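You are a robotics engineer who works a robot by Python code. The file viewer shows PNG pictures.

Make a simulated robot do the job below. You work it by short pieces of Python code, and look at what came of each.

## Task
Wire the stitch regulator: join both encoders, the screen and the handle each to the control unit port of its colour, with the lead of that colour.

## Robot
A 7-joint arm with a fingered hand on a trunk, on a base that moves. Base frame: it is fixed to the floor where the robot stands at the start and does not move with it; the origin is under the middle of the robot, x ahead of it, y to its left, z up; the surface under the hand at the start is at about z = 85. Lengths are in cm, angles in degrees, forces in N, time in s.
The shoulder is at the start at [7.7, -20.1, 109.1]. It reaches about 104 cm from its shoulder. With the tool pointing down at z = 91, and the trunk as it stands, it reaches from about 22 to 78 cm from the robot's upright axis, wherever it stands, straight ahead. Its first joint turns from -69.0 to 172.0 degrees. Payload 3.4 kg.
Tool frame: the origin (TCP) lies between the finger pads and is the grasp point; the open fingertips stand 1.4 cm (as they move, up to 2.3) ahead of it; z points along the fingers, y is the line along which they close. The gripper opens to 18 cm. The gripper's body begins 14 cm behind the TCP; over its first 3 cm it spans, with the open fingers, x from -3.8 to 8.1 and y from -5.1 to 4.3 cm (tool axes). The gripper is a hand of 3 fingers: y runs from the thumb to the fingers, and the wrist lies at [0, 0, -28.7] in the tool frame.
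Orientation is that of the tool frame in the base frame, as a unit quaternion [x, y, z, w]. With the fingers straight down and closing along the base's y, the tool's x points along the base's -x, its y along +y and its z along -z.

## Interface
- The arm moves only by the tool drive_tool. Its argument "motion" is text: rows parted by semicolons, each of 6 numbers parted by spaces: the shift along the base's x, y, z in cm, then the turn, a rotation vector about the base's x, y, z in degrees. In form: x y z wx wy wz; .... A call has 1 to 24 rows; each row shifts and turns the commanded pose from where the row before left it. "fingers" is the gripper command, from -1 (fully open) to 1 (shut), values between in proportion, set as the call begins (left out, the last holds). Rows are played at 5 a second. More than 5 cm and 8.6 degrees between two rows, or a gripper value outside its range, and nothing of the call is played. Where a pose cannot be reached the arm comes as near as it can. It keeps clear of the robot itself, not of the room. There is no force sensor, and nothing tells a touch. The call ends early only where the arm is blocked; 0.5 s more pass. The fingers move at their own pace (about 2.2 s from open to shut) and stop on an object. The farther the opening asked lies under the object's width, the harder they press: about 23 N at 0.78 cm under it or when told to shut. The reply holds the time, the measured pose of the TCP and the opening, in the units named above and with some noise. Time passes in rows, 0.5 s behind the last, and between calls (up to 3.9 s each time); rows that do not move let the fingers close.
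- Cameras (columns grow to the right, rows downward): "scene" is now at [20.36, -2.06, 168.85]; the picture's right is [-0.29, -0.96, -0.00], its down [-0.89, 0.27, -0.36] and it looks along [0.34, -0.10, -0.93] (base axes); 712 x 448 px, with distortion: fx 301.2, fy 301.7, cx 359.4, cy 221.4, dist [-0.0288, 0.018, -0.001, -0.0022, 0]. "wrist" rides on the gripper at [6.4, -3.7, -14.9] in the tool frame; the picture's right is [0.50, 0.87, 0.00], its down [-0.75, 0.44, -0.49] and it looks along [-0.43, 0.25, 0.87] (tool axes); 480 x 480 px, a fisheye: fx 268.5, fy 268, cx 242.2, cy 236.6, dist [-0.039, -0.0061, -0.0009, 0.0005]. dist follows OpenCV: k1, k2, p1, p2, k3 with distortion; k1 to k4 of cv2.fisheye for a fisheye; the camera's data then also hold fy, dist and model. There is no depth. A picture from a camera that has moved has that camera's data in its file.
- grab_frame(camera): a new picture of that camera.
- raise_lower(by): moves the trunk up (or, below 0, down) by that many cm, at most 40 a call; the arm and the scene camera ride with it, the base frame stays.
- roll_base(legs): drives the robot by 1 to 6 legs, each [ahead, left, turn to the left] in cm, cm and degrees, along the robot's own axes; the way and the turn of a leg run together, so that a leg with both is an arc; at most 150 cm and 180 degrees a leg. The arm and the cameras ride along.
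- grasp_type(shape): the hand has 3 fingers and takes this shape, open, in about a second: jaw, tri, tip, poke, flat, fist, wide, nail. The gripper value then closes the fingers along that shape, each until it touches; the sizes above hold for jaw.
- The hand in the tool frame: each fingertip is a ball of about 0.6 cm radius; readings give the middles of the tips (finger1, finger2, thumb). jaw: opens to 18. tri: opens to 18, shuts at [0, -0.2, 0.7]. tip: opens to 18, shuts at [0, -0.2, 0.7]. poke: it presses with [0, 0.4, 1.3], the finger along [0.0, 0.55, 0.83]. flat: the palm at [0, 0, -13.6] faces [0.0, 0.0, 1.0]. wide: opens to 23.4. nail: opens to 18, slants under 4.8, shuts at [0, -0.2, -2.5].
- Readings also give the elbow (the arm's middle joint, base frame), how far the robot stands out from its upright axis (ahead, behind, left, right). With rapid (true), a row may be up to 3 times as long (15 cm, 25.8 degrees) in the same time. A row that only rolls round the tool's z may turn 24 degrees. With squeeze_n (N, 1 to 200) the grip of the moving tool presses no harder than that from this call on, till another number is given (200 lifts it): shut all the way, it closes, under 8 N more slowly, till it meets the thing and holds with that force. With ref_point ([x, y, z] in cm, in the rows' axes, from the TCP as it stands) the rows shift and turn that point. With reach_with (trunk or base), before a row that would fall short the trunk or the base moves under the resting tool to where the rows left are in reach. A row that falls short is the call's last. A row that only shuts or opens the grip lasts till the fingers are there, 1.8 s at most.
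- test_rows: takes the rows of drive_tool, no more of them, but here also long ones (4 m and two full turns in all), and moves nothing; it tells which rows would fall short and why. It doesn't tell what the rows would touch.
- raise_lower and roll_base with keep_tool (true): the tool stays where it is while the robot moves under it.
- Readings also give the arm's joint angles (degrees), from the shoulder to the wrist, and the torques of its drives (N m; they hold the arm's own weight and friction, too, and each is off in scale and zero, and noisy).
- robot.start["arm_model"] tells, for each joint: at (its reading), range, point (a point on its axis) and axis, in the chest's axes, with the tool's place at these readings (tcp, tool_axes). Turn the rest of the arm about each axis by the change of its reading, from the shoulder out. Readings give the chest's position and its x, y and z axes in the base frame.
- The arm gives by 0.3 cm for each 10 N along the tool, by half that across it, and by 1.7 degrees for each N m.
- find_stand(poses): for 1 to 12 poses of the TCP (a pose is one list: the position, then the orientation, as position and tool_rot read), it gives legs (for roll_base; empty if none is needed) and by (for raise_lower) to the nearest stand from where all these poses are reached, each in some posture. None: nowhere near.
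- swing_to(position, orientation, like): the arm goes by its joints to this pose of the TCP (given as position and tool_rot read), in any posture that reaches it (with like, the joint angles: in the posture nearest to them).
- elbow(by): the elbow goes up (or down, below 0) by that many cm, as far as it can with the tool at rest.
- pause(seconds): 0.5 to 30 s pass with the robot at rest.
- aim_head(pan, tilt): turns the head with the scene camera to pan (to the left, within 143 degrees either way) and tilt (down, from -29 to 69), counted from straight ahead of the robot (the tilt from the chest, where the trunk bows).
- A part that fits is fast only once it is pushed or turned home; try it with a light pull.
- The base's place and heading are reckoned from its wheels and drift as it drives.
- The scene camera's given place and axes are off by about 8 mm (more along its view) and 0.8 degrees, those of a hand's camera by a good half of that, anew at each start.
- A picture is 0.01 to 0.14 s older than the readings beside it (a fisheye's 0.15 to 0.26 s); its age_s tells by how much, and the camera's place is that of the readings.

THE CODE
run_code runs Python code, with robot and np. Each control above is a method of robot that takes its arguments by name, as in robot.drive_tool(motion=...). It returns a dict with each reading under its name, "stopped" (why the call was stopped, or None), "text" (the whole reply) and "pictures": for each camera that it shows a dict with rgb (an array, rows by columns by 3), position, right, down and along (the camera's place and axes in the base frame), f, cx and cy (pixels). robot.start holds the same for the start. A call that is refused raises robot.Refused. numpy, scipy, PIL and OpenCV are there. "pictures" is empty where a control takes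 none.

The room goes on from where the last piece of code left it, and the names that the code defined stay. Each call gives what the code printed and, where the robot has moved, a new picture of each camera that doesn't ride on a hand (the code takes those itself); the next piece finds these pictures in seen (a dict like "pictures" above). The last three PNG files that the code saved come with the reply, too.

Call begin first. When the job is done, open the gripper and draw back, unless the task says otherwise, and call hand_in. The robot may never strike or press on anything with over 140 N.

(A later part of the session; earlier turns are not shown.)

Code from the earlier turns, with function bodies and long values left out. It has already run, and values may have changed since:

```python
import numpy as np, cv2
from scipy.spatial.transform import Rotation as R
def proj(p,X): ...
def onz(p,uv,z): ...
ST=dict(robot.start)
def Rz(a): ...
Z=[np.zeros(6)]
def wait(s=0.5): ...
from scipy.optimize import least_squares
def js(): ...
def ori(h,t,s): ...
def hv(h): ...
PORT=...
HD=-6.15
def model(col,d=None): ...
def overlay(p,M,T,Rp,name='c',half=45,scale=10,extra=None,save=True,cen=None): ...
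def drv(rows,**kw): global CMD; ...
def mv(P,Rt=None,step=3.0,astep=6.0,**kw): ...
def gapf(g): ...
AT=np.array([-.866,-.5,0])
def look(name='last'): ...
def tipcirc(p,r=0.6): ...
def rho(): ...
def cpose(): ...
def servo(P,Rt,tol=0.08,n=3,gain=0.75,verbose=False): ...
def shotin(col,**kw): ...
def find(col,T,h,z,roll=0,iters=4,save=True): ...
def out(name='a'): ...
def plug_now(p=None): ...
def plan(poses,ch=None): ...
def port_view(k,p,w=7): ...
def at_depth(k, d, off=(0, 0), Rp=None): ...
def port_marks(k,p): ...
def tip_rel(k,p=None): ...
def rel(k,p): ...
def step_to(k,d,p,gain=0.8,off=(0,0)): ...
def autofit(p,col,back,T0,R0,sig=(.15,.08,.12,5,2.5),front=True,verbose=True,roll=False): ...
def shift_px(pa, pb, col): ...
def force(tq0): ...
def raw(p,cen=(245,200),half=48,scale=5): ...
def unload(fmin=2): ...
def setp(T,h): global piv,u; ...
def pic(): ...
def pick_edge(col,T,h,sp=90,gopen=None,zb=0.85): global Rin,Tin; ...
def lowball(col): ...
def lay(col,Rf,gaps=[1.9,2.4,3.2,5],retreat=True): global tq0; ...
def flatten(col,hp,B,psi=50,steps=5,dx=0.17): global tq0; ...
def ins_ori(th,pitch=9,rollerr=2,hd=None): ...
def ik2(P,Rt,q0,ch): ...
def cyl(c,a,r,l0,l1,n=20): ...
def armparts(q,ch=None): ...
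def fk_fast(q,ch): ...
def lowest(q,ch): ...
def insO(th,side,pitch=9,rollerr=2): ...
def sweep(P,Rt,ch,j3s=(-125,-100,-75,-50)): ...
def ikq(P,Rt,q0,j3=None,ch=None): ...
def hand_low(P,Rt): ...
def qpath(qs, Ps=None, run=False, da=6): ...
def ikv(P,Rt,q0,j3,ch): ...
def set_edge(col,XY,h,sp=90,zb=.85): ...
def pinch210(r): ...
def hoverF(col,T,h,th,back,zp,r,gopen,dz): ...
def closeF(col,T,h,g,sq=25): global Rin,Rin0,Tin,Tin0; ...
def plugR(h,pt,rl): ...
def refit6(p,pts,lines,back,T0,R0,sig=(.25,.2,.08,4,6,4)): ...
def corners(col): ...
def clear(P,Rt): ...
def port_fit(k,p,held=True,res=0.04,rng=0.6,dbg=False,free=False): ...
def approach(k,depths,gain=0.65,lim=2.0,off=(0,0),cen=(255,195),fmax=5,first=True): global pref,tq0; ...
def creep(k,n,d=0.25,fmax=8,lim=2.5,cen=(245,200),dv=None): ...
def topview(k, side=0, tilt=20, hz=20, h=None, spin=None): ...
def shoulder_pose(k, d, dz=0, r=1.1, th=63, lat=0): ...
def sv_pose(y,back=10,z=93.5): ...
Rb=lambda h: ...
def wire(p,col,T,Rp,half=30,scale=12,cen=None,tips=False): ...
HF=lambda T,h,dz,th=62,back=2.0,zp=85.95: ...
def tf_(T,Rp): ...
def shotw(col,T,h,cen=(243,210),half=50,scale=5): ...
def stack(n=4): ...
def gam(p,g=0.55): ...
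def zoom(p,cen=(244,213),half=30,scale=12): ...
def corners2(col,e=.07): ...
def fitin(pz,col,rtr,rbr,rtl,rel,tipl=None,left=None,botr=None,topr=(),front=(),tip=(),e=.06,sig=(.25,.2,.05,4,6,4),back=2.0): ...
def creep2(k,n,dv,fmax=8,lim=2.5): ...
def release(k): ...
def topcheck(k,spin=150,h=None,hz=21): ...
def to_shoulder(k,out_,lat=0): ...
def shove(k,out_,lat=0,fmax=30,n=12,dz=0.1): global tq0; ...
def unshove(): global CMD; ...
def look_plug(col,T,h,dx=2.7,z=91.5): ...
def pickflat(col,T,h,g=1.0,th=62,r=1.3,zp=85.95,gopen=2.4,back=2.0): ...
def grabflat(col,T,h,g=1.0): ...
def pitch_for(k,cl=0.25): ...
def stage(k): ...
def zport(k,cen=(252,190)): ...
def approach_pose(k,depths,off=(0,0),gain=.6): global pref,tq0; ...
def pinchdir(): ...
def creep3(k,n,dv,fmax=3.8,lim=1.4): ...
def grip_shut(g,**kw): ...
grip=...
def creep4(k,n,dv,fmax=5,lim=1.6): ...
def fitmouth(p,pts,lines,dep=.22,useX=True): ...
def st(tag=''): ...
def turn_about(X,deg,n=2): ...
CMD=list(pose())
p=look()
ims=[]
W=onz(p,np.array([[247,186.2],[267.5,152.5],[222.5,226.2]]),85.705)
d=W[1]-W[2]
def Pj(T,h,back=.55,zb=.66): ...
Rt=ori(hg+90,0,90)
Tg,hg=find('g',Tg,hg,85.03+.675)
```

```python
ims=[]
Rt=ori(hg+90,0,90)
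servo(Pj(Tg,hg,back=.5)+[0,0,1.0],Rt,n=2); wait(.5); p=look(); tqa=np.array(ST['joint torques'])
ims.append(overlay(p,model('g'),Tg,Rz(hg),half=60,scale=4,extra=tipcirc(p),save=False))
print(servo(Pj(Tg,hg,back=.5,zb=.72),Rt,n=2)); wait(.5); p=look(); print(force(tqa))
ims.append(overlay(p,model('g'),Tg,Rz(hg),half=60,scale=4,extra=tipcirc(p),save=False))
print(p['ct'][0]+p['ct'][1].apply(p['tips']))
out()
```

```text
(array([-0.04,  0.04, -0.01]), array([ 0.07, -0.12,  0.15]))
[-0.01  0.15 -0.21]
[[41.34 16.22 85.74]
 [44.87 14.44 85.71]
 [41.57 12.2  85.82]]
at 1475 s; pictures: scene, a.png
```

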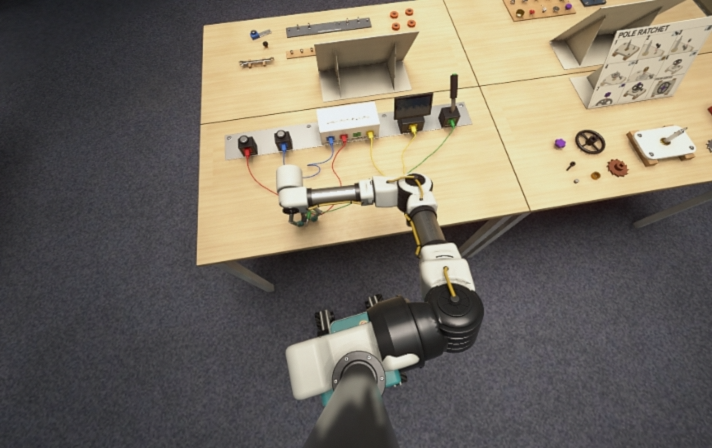

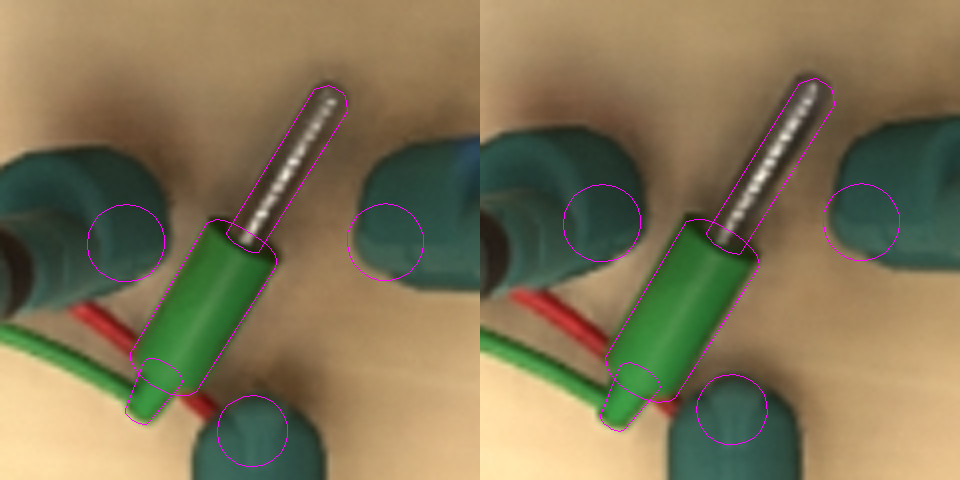

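```python
ims=[]
print(grip(1.4,squeeze_n=4)); wait(.5); drv(Z,squeeze_n=12); wait(.5); print(ST['finger_gap'],rho())
P0,R0=cpose(); Tin=R0.inv().apply(Tg-P0); Rin=R0.inv()*Rz(hg)
shotin('g',half=60,scale=4,cen=(243,205))
mv(CMD[0]+[0,0,1.6],step=.55); wait(.5); p=shotin('g',half=60,scale=4,cen=(243,205))
out()
```

```text
(1.64, [[0.97, 0.72, 0.63], [-1.08, 0.76, 0.68], [0.01, -1.48, 0.66]])
1.61 (array([1.19, 1.21, 1.37]), array([0.65, 0.7 , 0.72]))
ct [42.54 14.28 86.46] gap 1.61 (array([1.19, 1.21, 1.37]), array([0.65, 0.7 , 0.72])) [20.91, -1.03, 8.88, 3.79, -0.76, -0.08, -0.11]
ct [42.48 14.35 87.82] gap 1.66 (array([1.09, 1.15, 1.51]), array([0.58, 0.74, 0.68])) [21.07, -1.03, 8.92, 3.55, -0.79, -0.08, -0.15]
at 1480 s; pictures: scene, a.png
```

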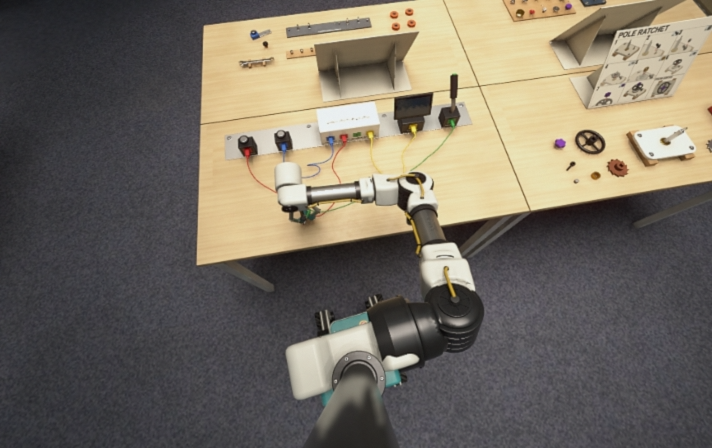

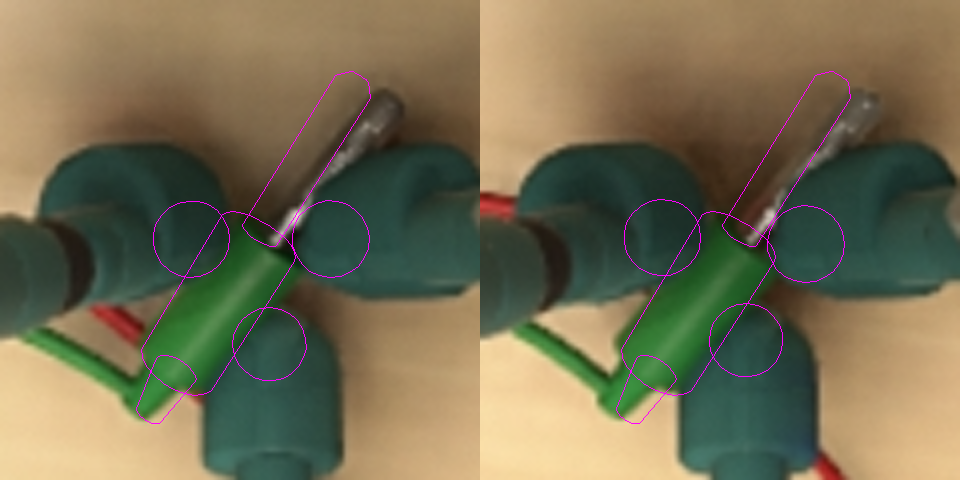

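```python
ims=[]
pz=look()
mv(CMD[0]+[0,0,.8],step=.8)
zc=CMD[0][2]
for xy,h in [((46,9),120),((51,1),75),((56,-7),35),((59,-11.5),5)]:
    mv(np.r_[xy,zc],ori(h+90,0,90),step=1.6,astep=7)
js(); wait(.5); p=shotin('g',half=60,scale=4,cen=(243,205)); ims.append(p['rgb'].copy()); out()
```

```text
[58.74, -10.31, 88.72] [59.8, 24.4, -60.3, 72.4, 58.3, -95.2, 124.3] [24.8, -24.99, 116.06] [-8.66, 7.81, 133.11]
ct [ 59.17 -10.32  88.73] gap 1.65 (array([1.09, 1.15, 1.51]), array([0.58, 0.74, 0.68])) [24.23, 2.75, 7.51, 4.54, -0.81, -0.02, -0.18]
at 1488 s; pictures: scene, a.png
```

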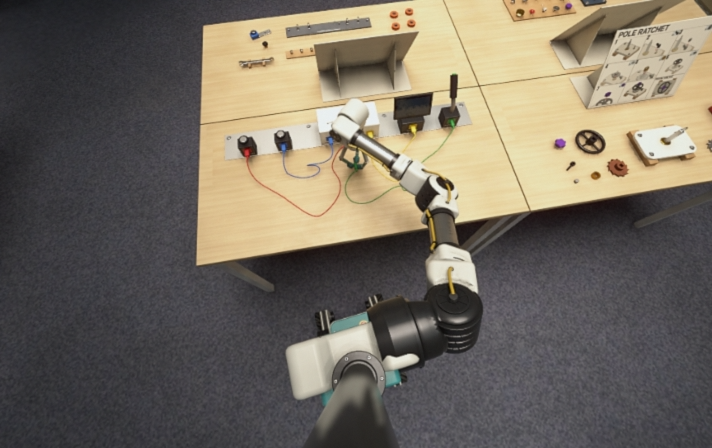

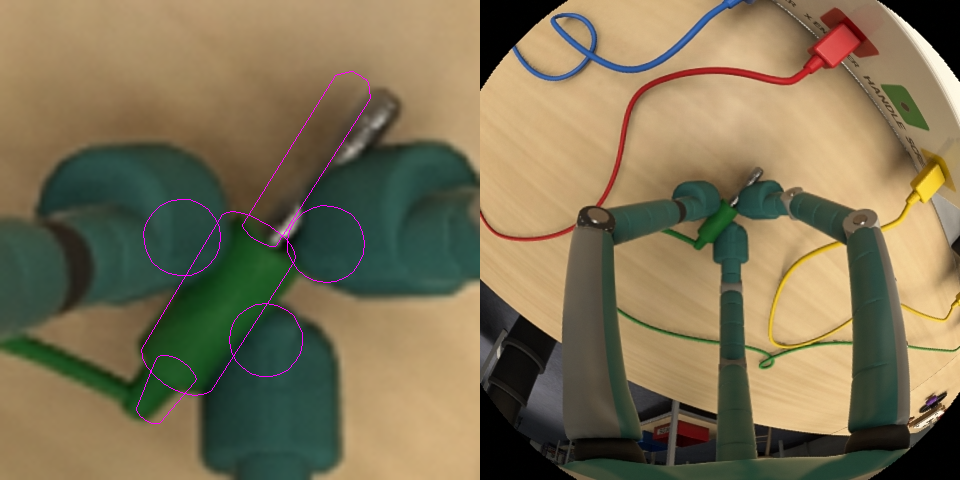

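```python
ims=[]
Rt=ori(5+90,0,90); P=np.array([59.3,-11.3,86.45])
servo(P+[0,0,.8],Rt,n=1); servo(P+[0,0,.0],Rt,n=2); wait(.5); T,Rw=plug_now(look()); print(T)
grip(3.4,squeeze_n=200); wait(.5); raw(look(),half=60,scale=4)
mv(CMD[0]+[0,0,3],step=1,fingers=gapf(6)); wait(1)
Tg,hg=find('g',T,-3,85.705); ims.append(look()['rgb'].copy()); out()
```

```text
[ 59.74 -10.84  85.81]
find [ 59.8  -10.92  85.7 ] -2.4 31.2
at 1495 s; pictures: scene, a.png
```

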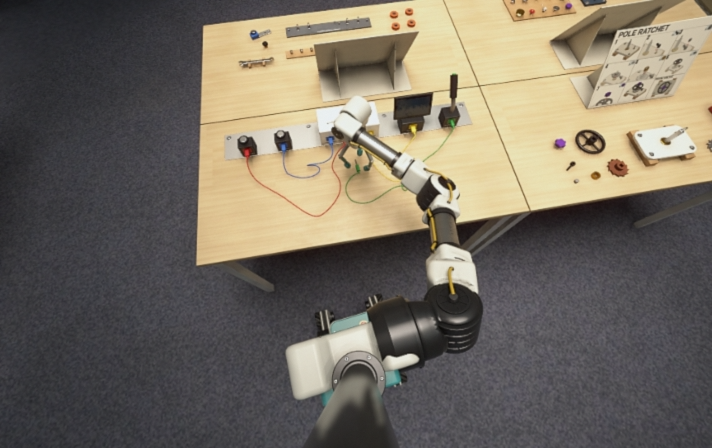

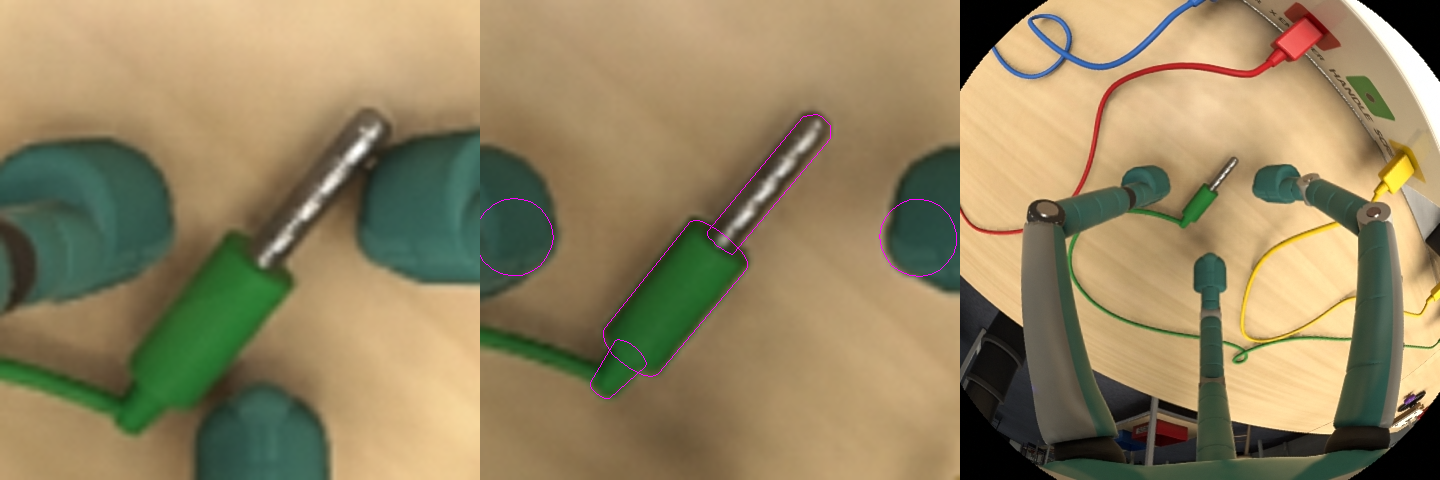

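```python
ims=[]
k='gC'
print(PORT)
RF=ori(HD,55,210)
def Fpose(d,up=0,left=0):   # tip d cm inside the port
    return PORT[k]+hv(HD)*(d-2.95-2.0)+hv(HD+90)*left+np.array([0,0,up])-RF.apply(pinch210(1.47)),RF
plan([hoverF('g',Tg,hg,55,2.0,85.68,1.47,2.5,5),Fpose(-3),hoverF('g',Tg,hg,55,2.0,85.68,1.47,2.5,0),Fpose(2.8)])
print(clear(*hoverF('g',Tg,hg,55,2.0,85.68,1.85,2.5,0)))
```

```text
{'yC': array([ 71.4 , -19.68,  89.4 ]), 'gC': array([ 71.97, -14.52,  89.4 ]), 'rC': array([72.48, -8.97, 89.43]), 'bC': array([73.  , -3.46, 89.32]), 'yS': array([ 69.28, -38.42,  89.5 ]), 'gH': array([ 67.38, -55.1 ,  89.42]), 'bE': array([75.08, 16.04, 89.38]), 'rE': array([76.72, 30.88, 89.39])}
[ 57.6 -10.8  91.7] [ 17.  31. -41. 108.  -9. -63. 115.] 0.0 0.0 [  4.88 -29.86 100.93]
[ 63.9 -13.7  90.4] [ 18.  17. -28.  95. -10. -58. 102.] 0.0 0.0 [  7.05 -22.02  98.52]
[ 57.6 -10.8  86.7] [  8.  16. -27. 102. -14. -54. 100.] 0.0 0.0 [  0.59 -21.43  96.39]
[ 69.7 -14.3  90.4] [ 26.  16. -29.  83.  -7. -54. 101.] 0.0 0.0 [ 11.83 -20.9  100.56]
(np.float64(2.75), np.float64(5.78))
at 1495 s; pictures: none, as the robot has not moved
```

```python
ims=[]
mv(CMD[0]+[0,0,4],step=2)
mv(np.array([60,-12.5,95]),RF,step=2,astep=6,fingers=gapf(2.5),squeeze_n=200); js()
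PORT['gC']=np.array([71.98,-14.08,89.40])
P,Rt=Fpose(-3,up=1.5); mv(P,Rt,step=1.5); servo(P,Rt,n=1); wait(.7); p1=look(); js()
o1=port_view(k,p1)
ims.append(overlay(p1,model('g'),PORT[k]-hv(HD)*(5.95),Rz(HD),half=60,scale=6,extra=port_marks(k,p1)+tipcirc(p1),save=False,cen=(250,195)))
ims.append(cv2.resize(p1['rgb'],(720,720)))
out()
```

```text
[59.8, -11.33, 94.82] [40.9, 44.0, -70.8, 109.1, -2.6, -68.5, 140.8] [13.08, -36.27, 111.45] [-8.71, 7.56, 133.12]
[63.92, -13.15, 91.88] [41.8, 41.7, -70.8, 98.6, -2.5, -60.3, 140.5] [14.31, -34.94, 111.05] [-8.7, 7.82, 133.22]
gC onplane [ 71.99 -14.03  89.3 ] onz [ 71.85 -13.97  89.4 ] size [2.91 2.76] 0.91
at 1501 s; pictures: scene, a.png
```

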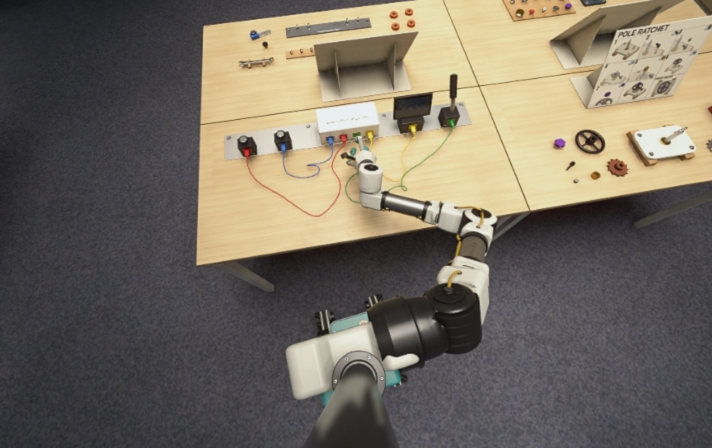

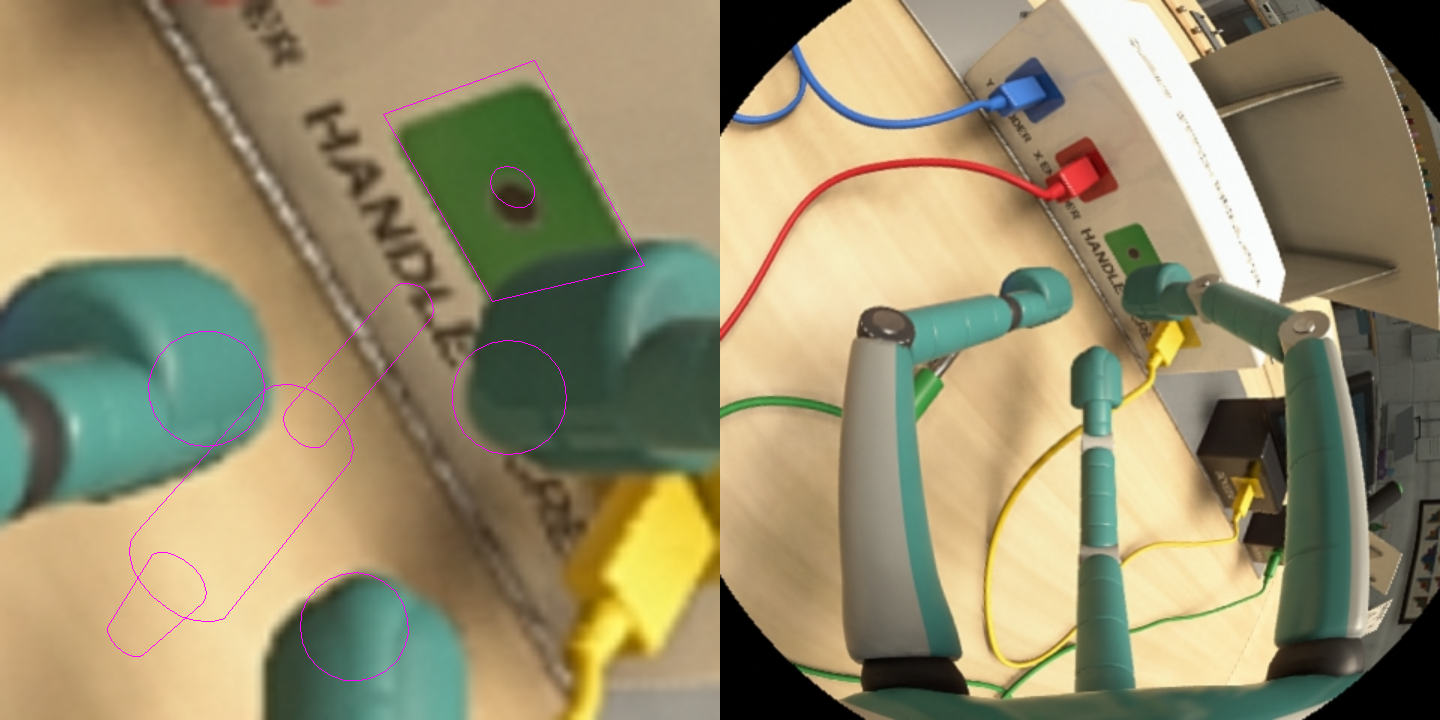

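```python
ims=[]
print(port_fit(k,p1,held=False))
P,Rt=Fpose(-1.5,up=0,left=-.2); mv(P,Rt,step=1.); servo(P,Rt,n=2); wait(.7); p2=look(); js()
print(port_fit(k,p2,held=False))
ims.append(overlay(p2,model('g'),PORT[k]-hv(HD)*(4.45)-hv(HD+90)*.2,Rz(HD),half=50,scale=7,extra=port_marks(k,p2)+tipcirc(p2),save=False,cen=(255,195)))
ims.append(zoom(gam(p2,.7),cen=(272,178),half=25,scale=14))
out()
```

```text
(array([ 71.95, -14.37,  89.33]), np.float64(-0.05330770377022606), np.float64(0.7745984718540465))
[65.23, -13.38, 90.43] [41.5, 40.2, -70.3, 94.2, -3.1, -57.4, 140.3] [14.41, -34.44, 110.41] [-8.69, 7.83, 133.22]
(array([ 71.95, -14.33,  89.5 ]), np.float64(-0.04372744035011586), np.float64(0.6876656790893497))
at 1504 s; pictures: scene, a.png
```

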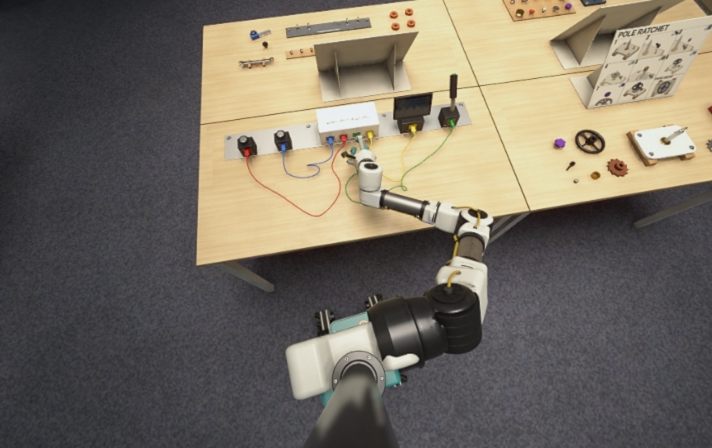

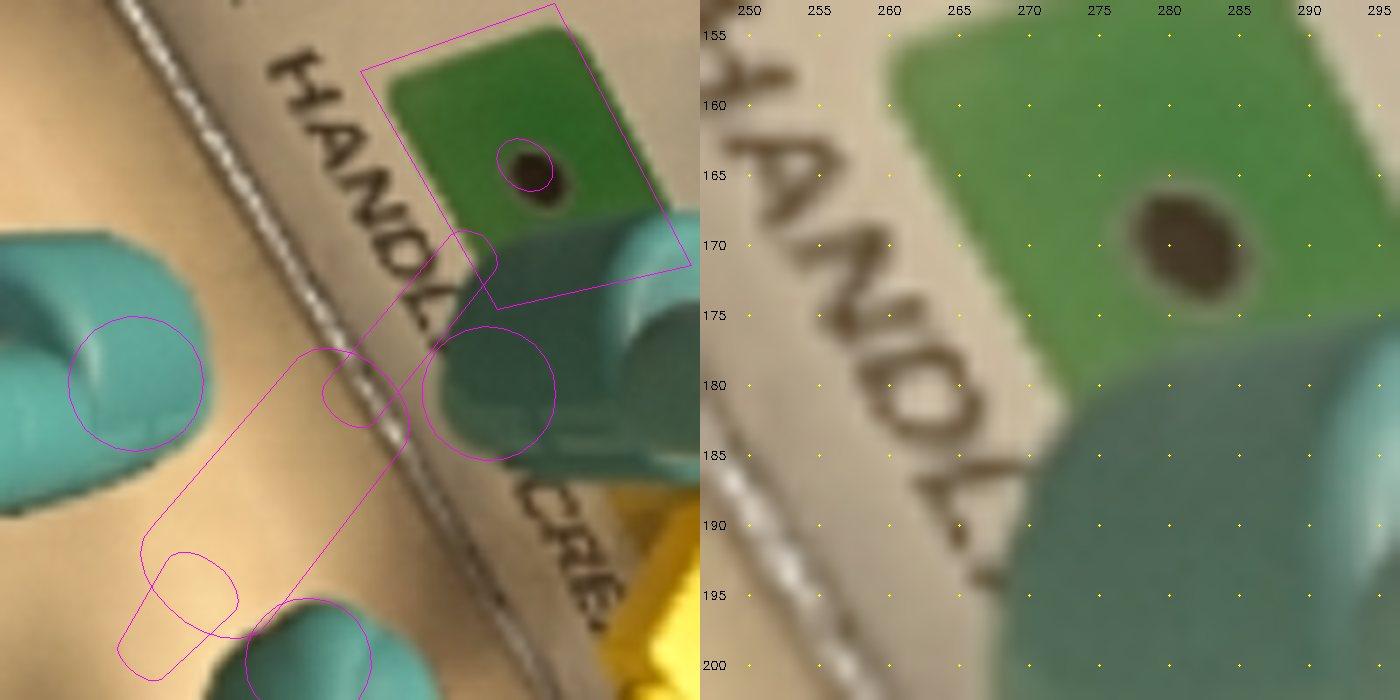

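```python
ims=[]
PORT['gC']=np.array([71.95,-14.35,89.41])
H=lambda dz: hoverF('g',Tg,hg,55,2.0,85.68,1.85,2.5,dz)
mv(CMD[0]+[-2,0,1.5],step=1.5)
mv(*H(4.5),step=2); servo(*H(1.6),n=2); wait(.5)
Tg2,hg2=find('g',Tg,hg,85.705); print(Tg,hg)
tqa=np.array(ST['joint torques']); out()
```

```text
find [ 59.83 -10.82  85.7 ] -1.0 64.6
[ 59.8  -10.92  85.7 ] -2.4315241356000468
at 1508 s; pictures: scene, a.png
```

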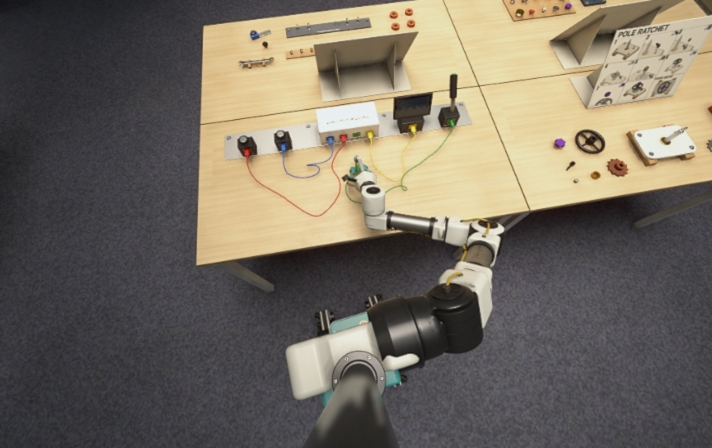

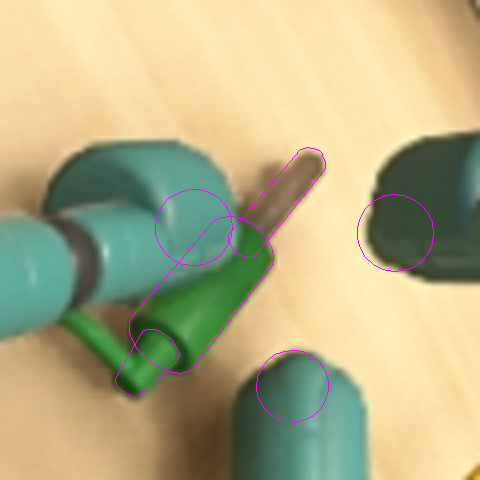

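```python
ims=[]
Tg=(Tg+Tg2)/2; hg=(hg+hg2)/2
H=lambda dz: hoverF('g',Tg,hg,55,2.0,85.68,1.85,2.5,dz)
servo(*H(.5),n=1); wait(.5); tqa=np.array(ST['joint torques'])
print(servo(*H(0),n=2)); wait(.5); p=look(); print(force(tqa),p['ct'][0]+p['ct'][1].apply(p['tips']), ST['finger_gap'])
ims.append(overlay(p,model('g'),Tg,Rz(hg),half=50,scale=6,extra=tipcirc(p),save=False,cen=(245,205)))
for i in range(2):
    drv([[0,0,-.1,0,0,0]]); wait(.5); p=look(); print(force(tqa),(p['ct'][0]+p['ct'][1].apply(p['tips']))[:,2])
ims.append(overlay(p,model('g'),Tg,Rz(hg),half=50,scale=6,extra=tipcirc(p),save=False,cen=(245,205)))
out()
```

```text
(array([-0.01, -0.1 , -0.01]), array([ 0.37, -0.07, -0.02]))
[-1.92  0.85 -1.47] [[ 59.42 -10.77  87.91]
 [ 57.73 -12.29  85.72]
 [ 57.86  -9.12  85.78]] 2.45
[-1.6   0.97 -2.75] [87.91 85.72 85.78]
[-0.9   1.36 -4.58] [87.9  85.7  85.77]
at 1513 s; pictures: scene, a.png
```

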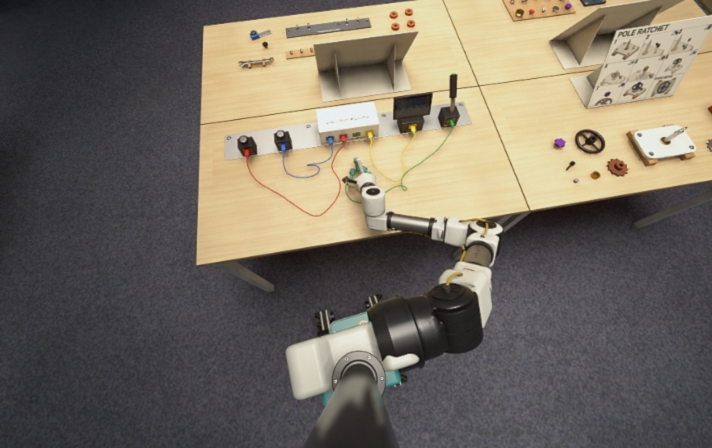

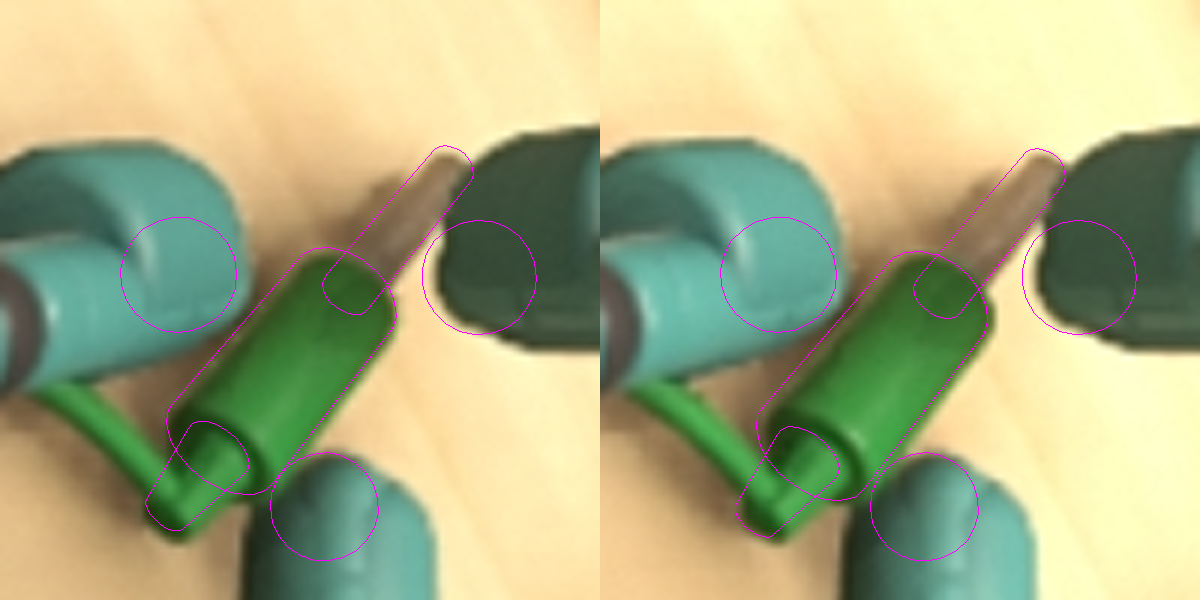

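```python
ims=[]
t_grip=ST.get('time',None)
print(grip(1.25,squeeze_n=4)); wait(.5); drv(Z,squeeze_n=15); wait(.5); print(ST['finger_gap'],rho(),force(tqa))
p=look(); P0,R0=p['ct']
Tin=R0.inv().apply(Tg-P0); Rin=R0.inv()*Rz(hg)
n=np.cross(AT,[0,0,1.]); yt=Rin.apply([0,1.,0]); n=n*np.sign(n@yt)
piv=Tin+Rin.apply([-2.0,0,0]); piv-=n*(piv@n); Rin=R.align_vectors([n],[yt])[0]*Rin; Tin=piv+Rin.apply([2.0,0,0])
Tin0,Rin0=Tin.copy(),Rin
print('pinch in plug',Rin.inv().apply(np.mean(p['tips'][1:],0)-Tin),'top finger',Rin.inv().apply(p['tips'][0]-Tin))
shotin('g',half=40,scale=6,cen=(248,205))
mv(CMD[0]+[0,0,2.4],step=.8)
P,Rt=at_depth(k,-2.8); mv(P,Rt,step=1.5,astep=3); servo(P,Rt,n=1); wait(.5)
p=shotin('g',half=40,scale=6,cen=(255,195)); pz=p
Ta,Ra,pres=autofit(p,'g',2.0,Tin0,Rin0)
Pc,Rc=p['ct']; ims.append(overlay(p,model('g'),Pc+Rc.apply(Ta),Rc*Ra,half=40,scale=6,extra=port_marks(k,p),save=False,cen=(255,195)))
raw(p,cen=(255,195),half=40,scale=6)
ims.append(zoom(gam(p,.7),cen=(270,178),half=20,scale=12))
print(port_fit(k,p), tip_rel(k,p))
out()
```

```text
(1.33, [[0.7, 0.33, 0.59], [-1.08, 0.81, 0.67], [-0.06, -1.18, 0.66]])
1.33 (array([0.77, 1.35, 1.18]), array([0.59, 0.67, 0.66])) [-0.37  0.02  0.26]
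pinch in plug [-1.66 -0.12  0.1 ] top finger [-0.95  0.06  1.26]
ct [ 57.94 -10.67  86.66] gap 1.33 (array([0.77, 1.35, 1.18]), array([0.59, 0.67, 0.66])) [14.75, 6.51, 7.67, 5.57, -0.94, 0.01, -0.17]
ct [ 64.45 -13.67  90.57] gap 1.36 (array([0.92, 1.38, 1.38]), array([0.58, 0.63, 0.67])) [17.35, 5.82, 8.25, 4.92, -0.99, 0.02, -0.14]
 autofit dx,dy,dz,pitchdown,yaw,roll [ 0.1  -0.16  0.18  5.74 -0.99 -0.  ] present 0.99
(array([ 71.95, -14.34,  89.49]), np.float64(-0.05570084361166225), np.float64(0.853656634960237)) [-2.71 -0.15  0.2 ]
at 1522 s; pictures: scene, a.png
```

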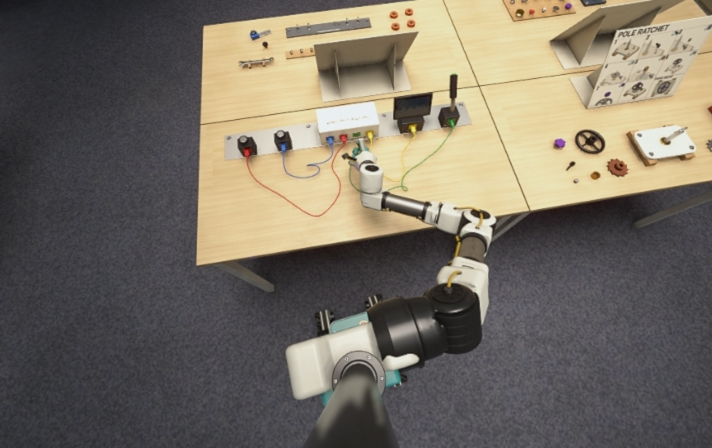

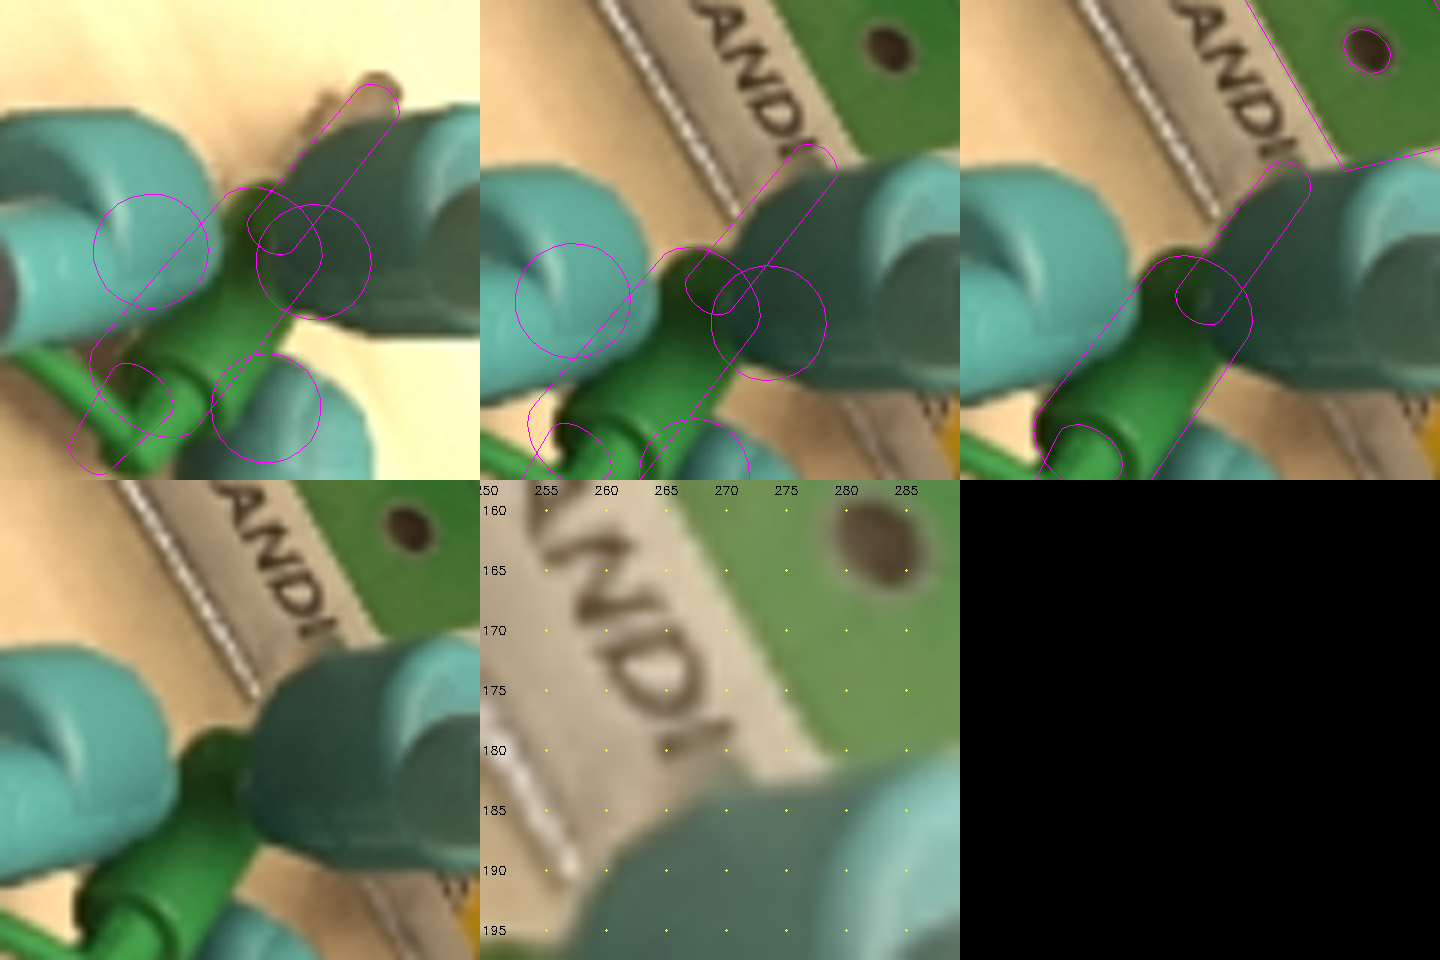

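```python
ims=[]
ptab=None
e=tip_rel(k,p); drv([np.r_[(hv(HD)*(-1.0-e[0])-np.array([0,0,.1]))/4,0,0,0]]*4); wait(.5); p=look(); pz=p
tq0=np.array(ST['joint torques'])
print(port_fit(k,p), tip_rel(k,p), ST['finger_gap'], p['tips'])
ims.append(zoom(gam(p,.7),cen=(270,180),half=20,scale=18))
ims.append(zoom(gam(p,.6),cen=(242,216),half=30,scale=12))
Pc,Rc=p['ct']
print('nominal tip end, body front, body rear, relief end',proj(p,Pc+Rc.apply(Tin+Rin.apply([[2.95-.31,0,0],[0,0,0],[-2.8,0,0],[-3.8,0,0]]))))
print('hole',proj(p,PORT[k]))
out()
```

```text
(array([ 71.94, -14.4 ,  89.52]), np.float64(-0.04394805866483184), np.float64(0.6715265866209262)) [-1.06 -0.25  0.18] 1.24 [[ 0.51  0.34  0.54]
 [-1.13  0.82  0.73]
 [ 0.01 -1.17  0.67]]
nominal tip end, body front, body rear, relief end [[269.48 182.87]
 [252.67 203.26]
 [231.02 229.75]
 [222.25 240.55]]
hole [[273.63 171.59]]
at 1524 s; pictures: scene, a.png
```

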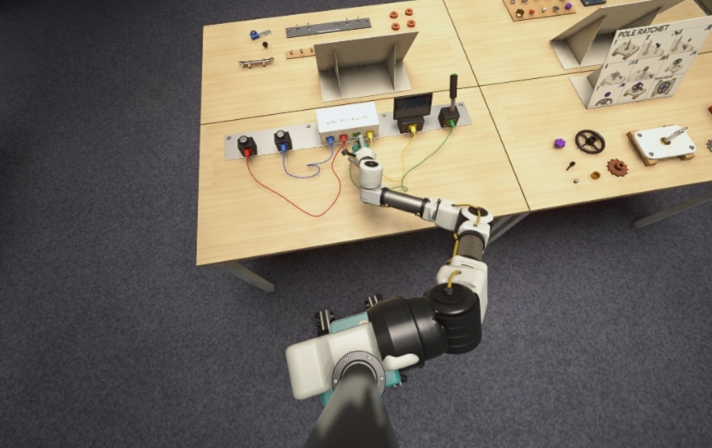

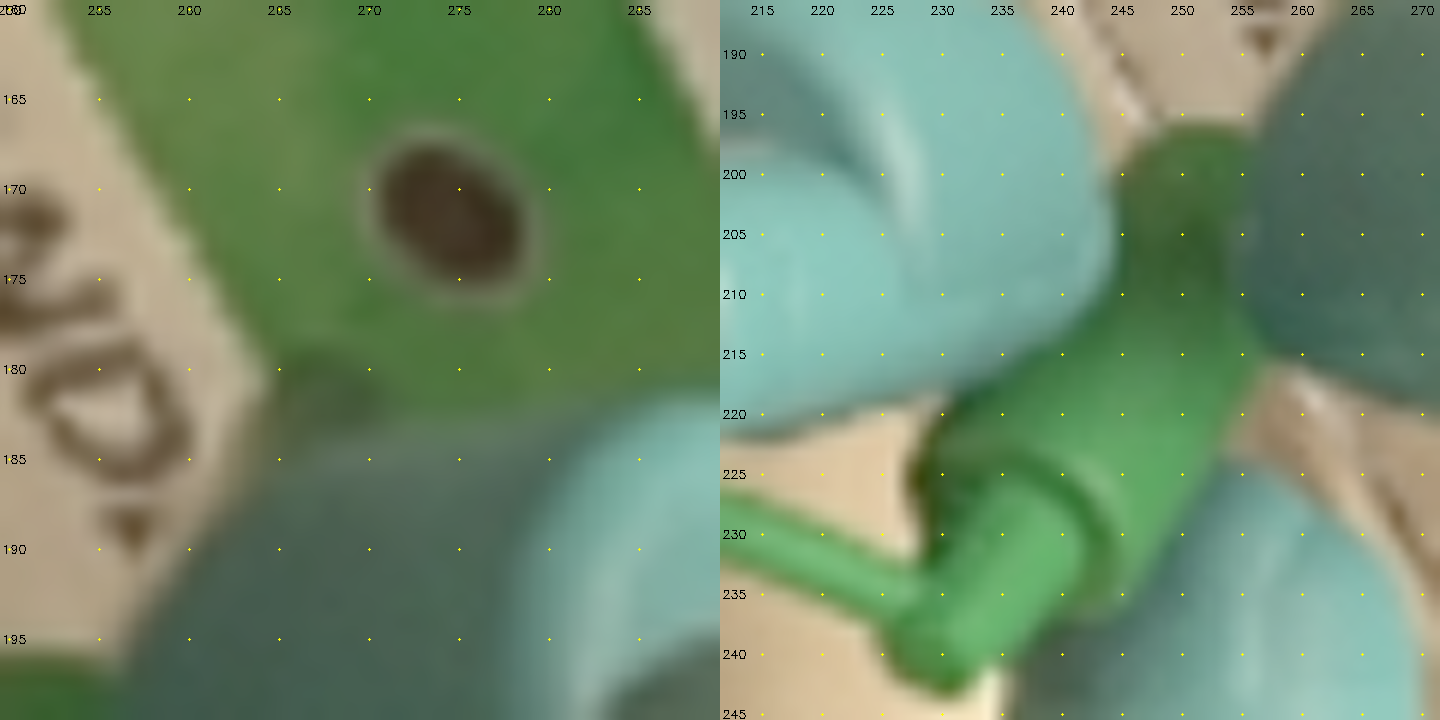

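```python
ims=[]
def fitg(p,tip,rear,relief=None,tips=None):
    P,Rc=p['ct']; piv=np.array([-1.7,0,0]); tips=p['tips'] if tips is None else tips
    sg=np.array([.3,.3,.3,8,6])
    def un(x):
        Rn=Rin0*R.from_euler('ZY',[x[4],x[3]],degrees=True); return Tin0+Rin0.apply(piv+x[:3])-Rn.apply(piv),Rn
    def f(x):
        Tn,Rn=un(x*sg); W=lambda m: proj(p,P+Rc.apply(Tn+Rn.apply(m)))[0]
        r=[(W([2.95-.31,0,0])-tip)/.5,(W([-2.8,0,0])-rear)/.9]
        if relief is not None: r.append((W([-3.7,0,0])-relief)/1.5)
        q=Rn.inv().apply(tips-Tn); d=np.hypot(q[:,1],q[:,2])
        r.append([(d[1]-d[2])/.12,(d[0]-1.2)/.2])
        return np.r_[np.concatenate(r),x]
    s=least_squares(f,np.zeros(5)); Tn,Rn=un(s.x*sg)
    J=s.jac; print('fit dx,dy,dz,pitchdown,yaw',s.x*sg,'+-',np.sqrt(np.diag(np.linalg.inv(J.T@J)))*sg,'res',s.fun[:-5]); print(' tips in plug',Rn.inv().apply(tips-Tn))
    return Tn,Rn
Ta,Ra=fitg(p,(267,183),(236,229),(229.5,238.5))
Tb,Rb,_=autofit(p,'g',1.7,Ta,Ra,sig=(.08,.05,.05,1.5,1.5))
for T_,R_ in [(Ta,Ra),(Tb,Rb)]:
    Tw,Rw=Pc+Rc.apply(T_),Rc*R_; e=Tw+Rw.apply([2.95,0,0])-port_fit(k,p)[0]
    print((Rz(-HD)*Rw).as_euler('ZYX',degrees=True),e@hv(HD),e@hv(HD+90),e[2])
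    ims.append(overlay(dict(p,rgb=gam(p,.7)['rgb']),model('g'),Tw,Rw,half=45,scale=8,extra=port_marks(k,p)+tipcirc(p),save=False,cen=(250,205)))
out()
```

```text
fit dx,dy,dz,pitchdown,yaw [ 0.21 -0.12  0.05  5.69  1.09] +- [0.09 0.05 0.1  0.82 0.64] res [ 0.01  0.01 -0.13 -0.01 -0.09  0.12  0.04 -0.32]
 tips in plug [[-1.4   0.08  1.13]
 [-1.84 -1.15  0.01]
 [-1.85  1.14  0.04]]
 autofit dx,dy,dz,pitchdown,yaw,roll [-0.02 -0.07  0.02  0.1  -0.83 -0.  ] present 1.0
[ 0.83  5.63 -0.07] -0.8697454271370875 -0.24006228311977684 -0.3331445536899196
[-0.    5.73 -0.15] -0.8909466831624402 -0.3752238757226722 -0.31517823298162284
at 1524 s; pictures: a.png
```

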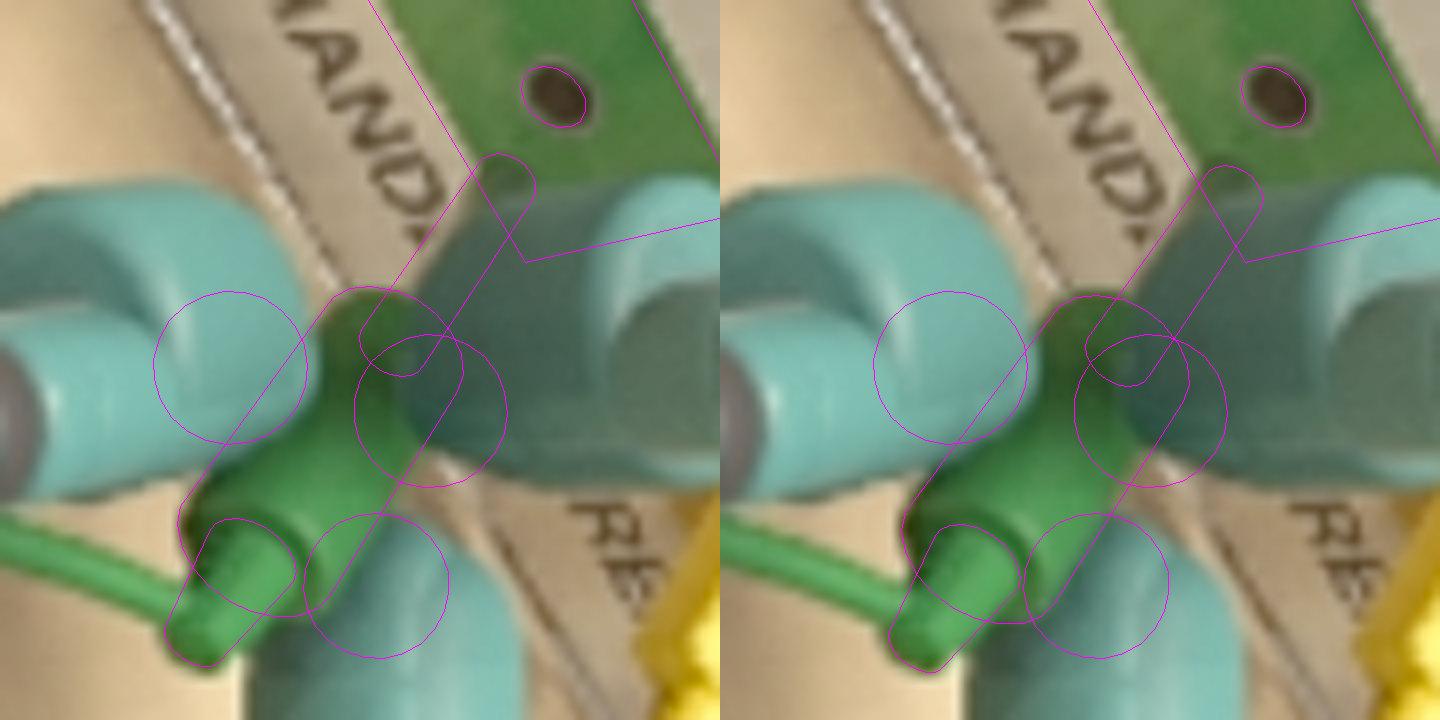

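```python
ims=[]
Tin,Rin=Ta.copy(),Ra
PORT[k]=np.array([71.95,-14.37,89.48])
P,Rt=at_depth(k,-1.0); print(np.degrees((Rt*CMD[1].inv()).as_rotvec()))
Pn,Rn=cpose(); dP=P-Pn; dR=Rt*Rn.inv(); mv(CMD[0]+dP,dR*CMD[1],step=.3,astep=2); wait(.5); p=look(); print('rel',rel(k,p),shift_px(pz,p,'g'))
step_to(k,-.45,p,gain=.7); wait(.5); p=look(); print('rel',rel(k,p),shift_px(pz,p,'g'),ST['finger_gap']); tq0=np.array(ST['joint torques'])
Tw,Rw=plug_now(p); print((Rz(-HD)*Rw).as_euler('ZYX',degrees=True))
ims.append(zoom(gam(p,.7),cen=(266,184),half=20,scale=18))
ims.append(overlay(dict(p,rgb=gam(p,.7)['rgb']),model('g'),Tw,Rw,half=45,scale=8,extra=port_marks(k,p)+tipcirc(p),save=False,cen=(250,205)))
print('tip centre px',proj(p,Tw+Rw.apply([2.64,0,0])),'axis pts',proj(p,[port_fit(k,p)[0]+hv(HD)*d for d in (0,-.31,-.76)]))
out()
```

```text
[-0.56 -5.66 -1.09]
rel [-1.16  0.01 -0.2 ] (array([ 0.25, -1.  ]), 0.9903741478919983)
rel [-0.36  0.01 -0.01] (array([1.  , 0.25]), 0.9898238182067871) 1.21
[ 0.25 -0.33 -0.19]
tip centre px [[267.01 183.  ]] axis pts [[270.15 178.67]
 [268.79 180.66]
 [266.75 183.65]]
at 1528 s; pictures: scene, a.png
```

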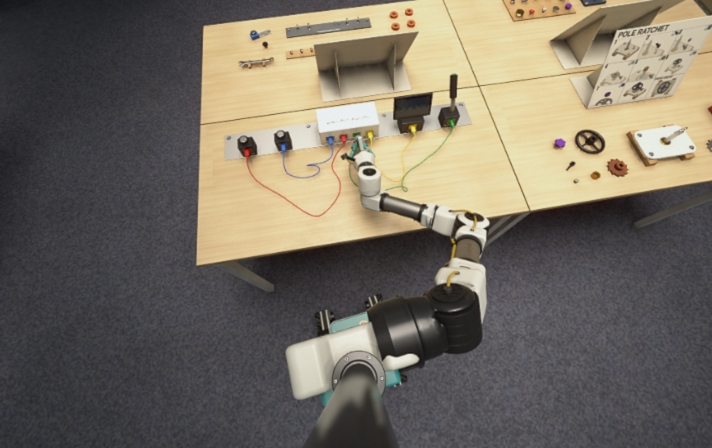

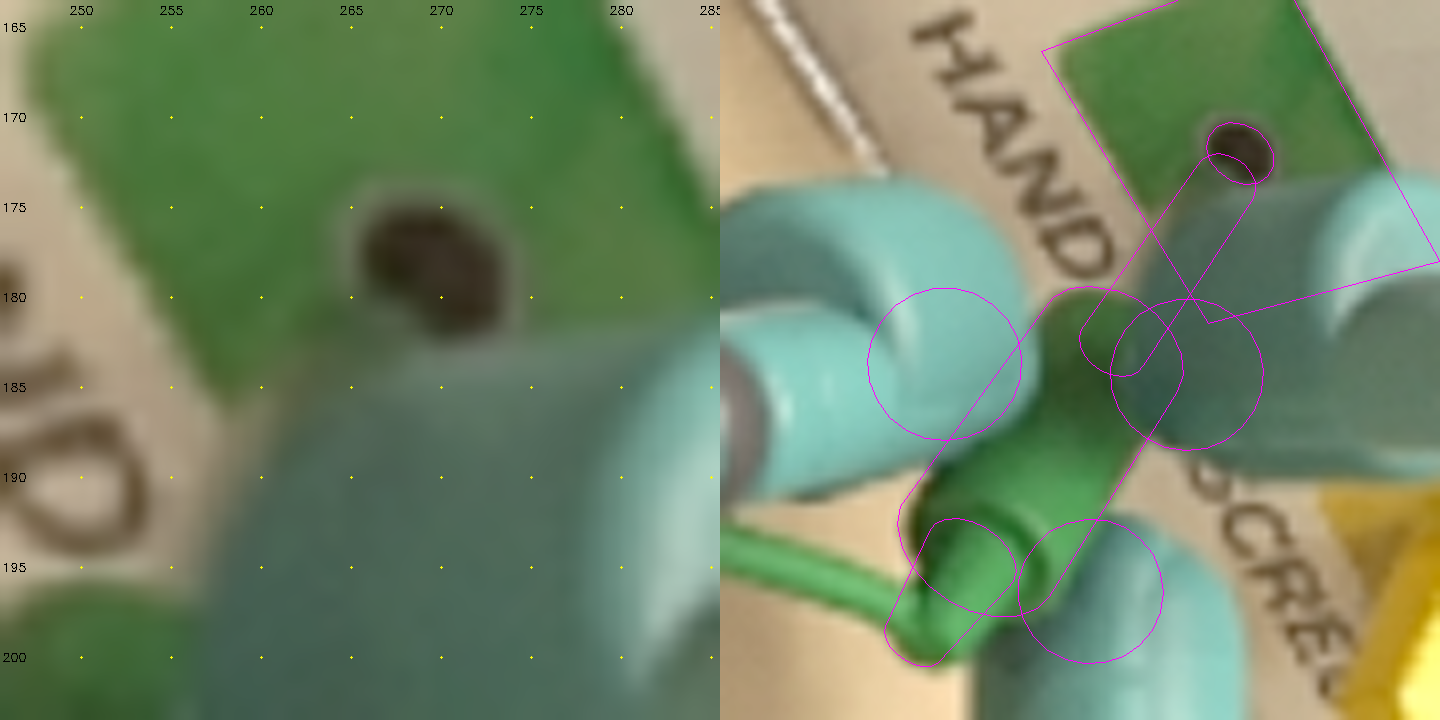

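```python
ims=[]
pref=p
for i in range(5):
    dv=hv(HD)*(.3 if i<3 else .35)+np.array([0,0,.06*(i==0)])
    drv([np.r_[dv/2,0,0,0]]*2); wait(.5); p=look(); F=force(tq0); sp,vv=shift_px(pref,p,'g')
    ims.append(zoom(gam(p,.7),cen=(255,200),half=40,scale=6))
    print('tip',tip_rel(k,p),'rel',rel(k,p)[1:],'F',F,'slip',sp,round(vv,2),'gap',ST['finger_gap'])
    if F[0]>6 or abs(F[2])>6 or np.linalg.norm(sp)>2: print('stop'); break
out()
```

```text
tip [0.09 0.02 0.23] rel [-0.02  0.02] F [ 0.11  0.35 -0.28] slip [-0.75 -0.25] 0.99 gap 1.16
tip [ 0.25 -0.02  0.09] rel [-0.  0.] F [ 0.99  0.43 -0.58] slip [-1.   0.5] 0.99 gap 1.16
tip [ 0.69 -0.13 -0.07] rel [-0.09 -0.06] F [ 1.39 -0.01 -0.42] slip [-0.75  0.75] 0.99 gap 1.16
tip [ 0.72 -0.07  0.03] rel [-0.05  0.11] F [ 1.36  0.18 -0.31] slip [-0.75  1.  ] 0.99 gap 1.16
tip [ 1.24 -0.11  0.06] rel [-0.08  0.14] F [1.31 0.42 0.16] slip [-5.25  3.75] 0.95 gap 1.18
stop
at 1535 s; pictures: scene, a.png
```

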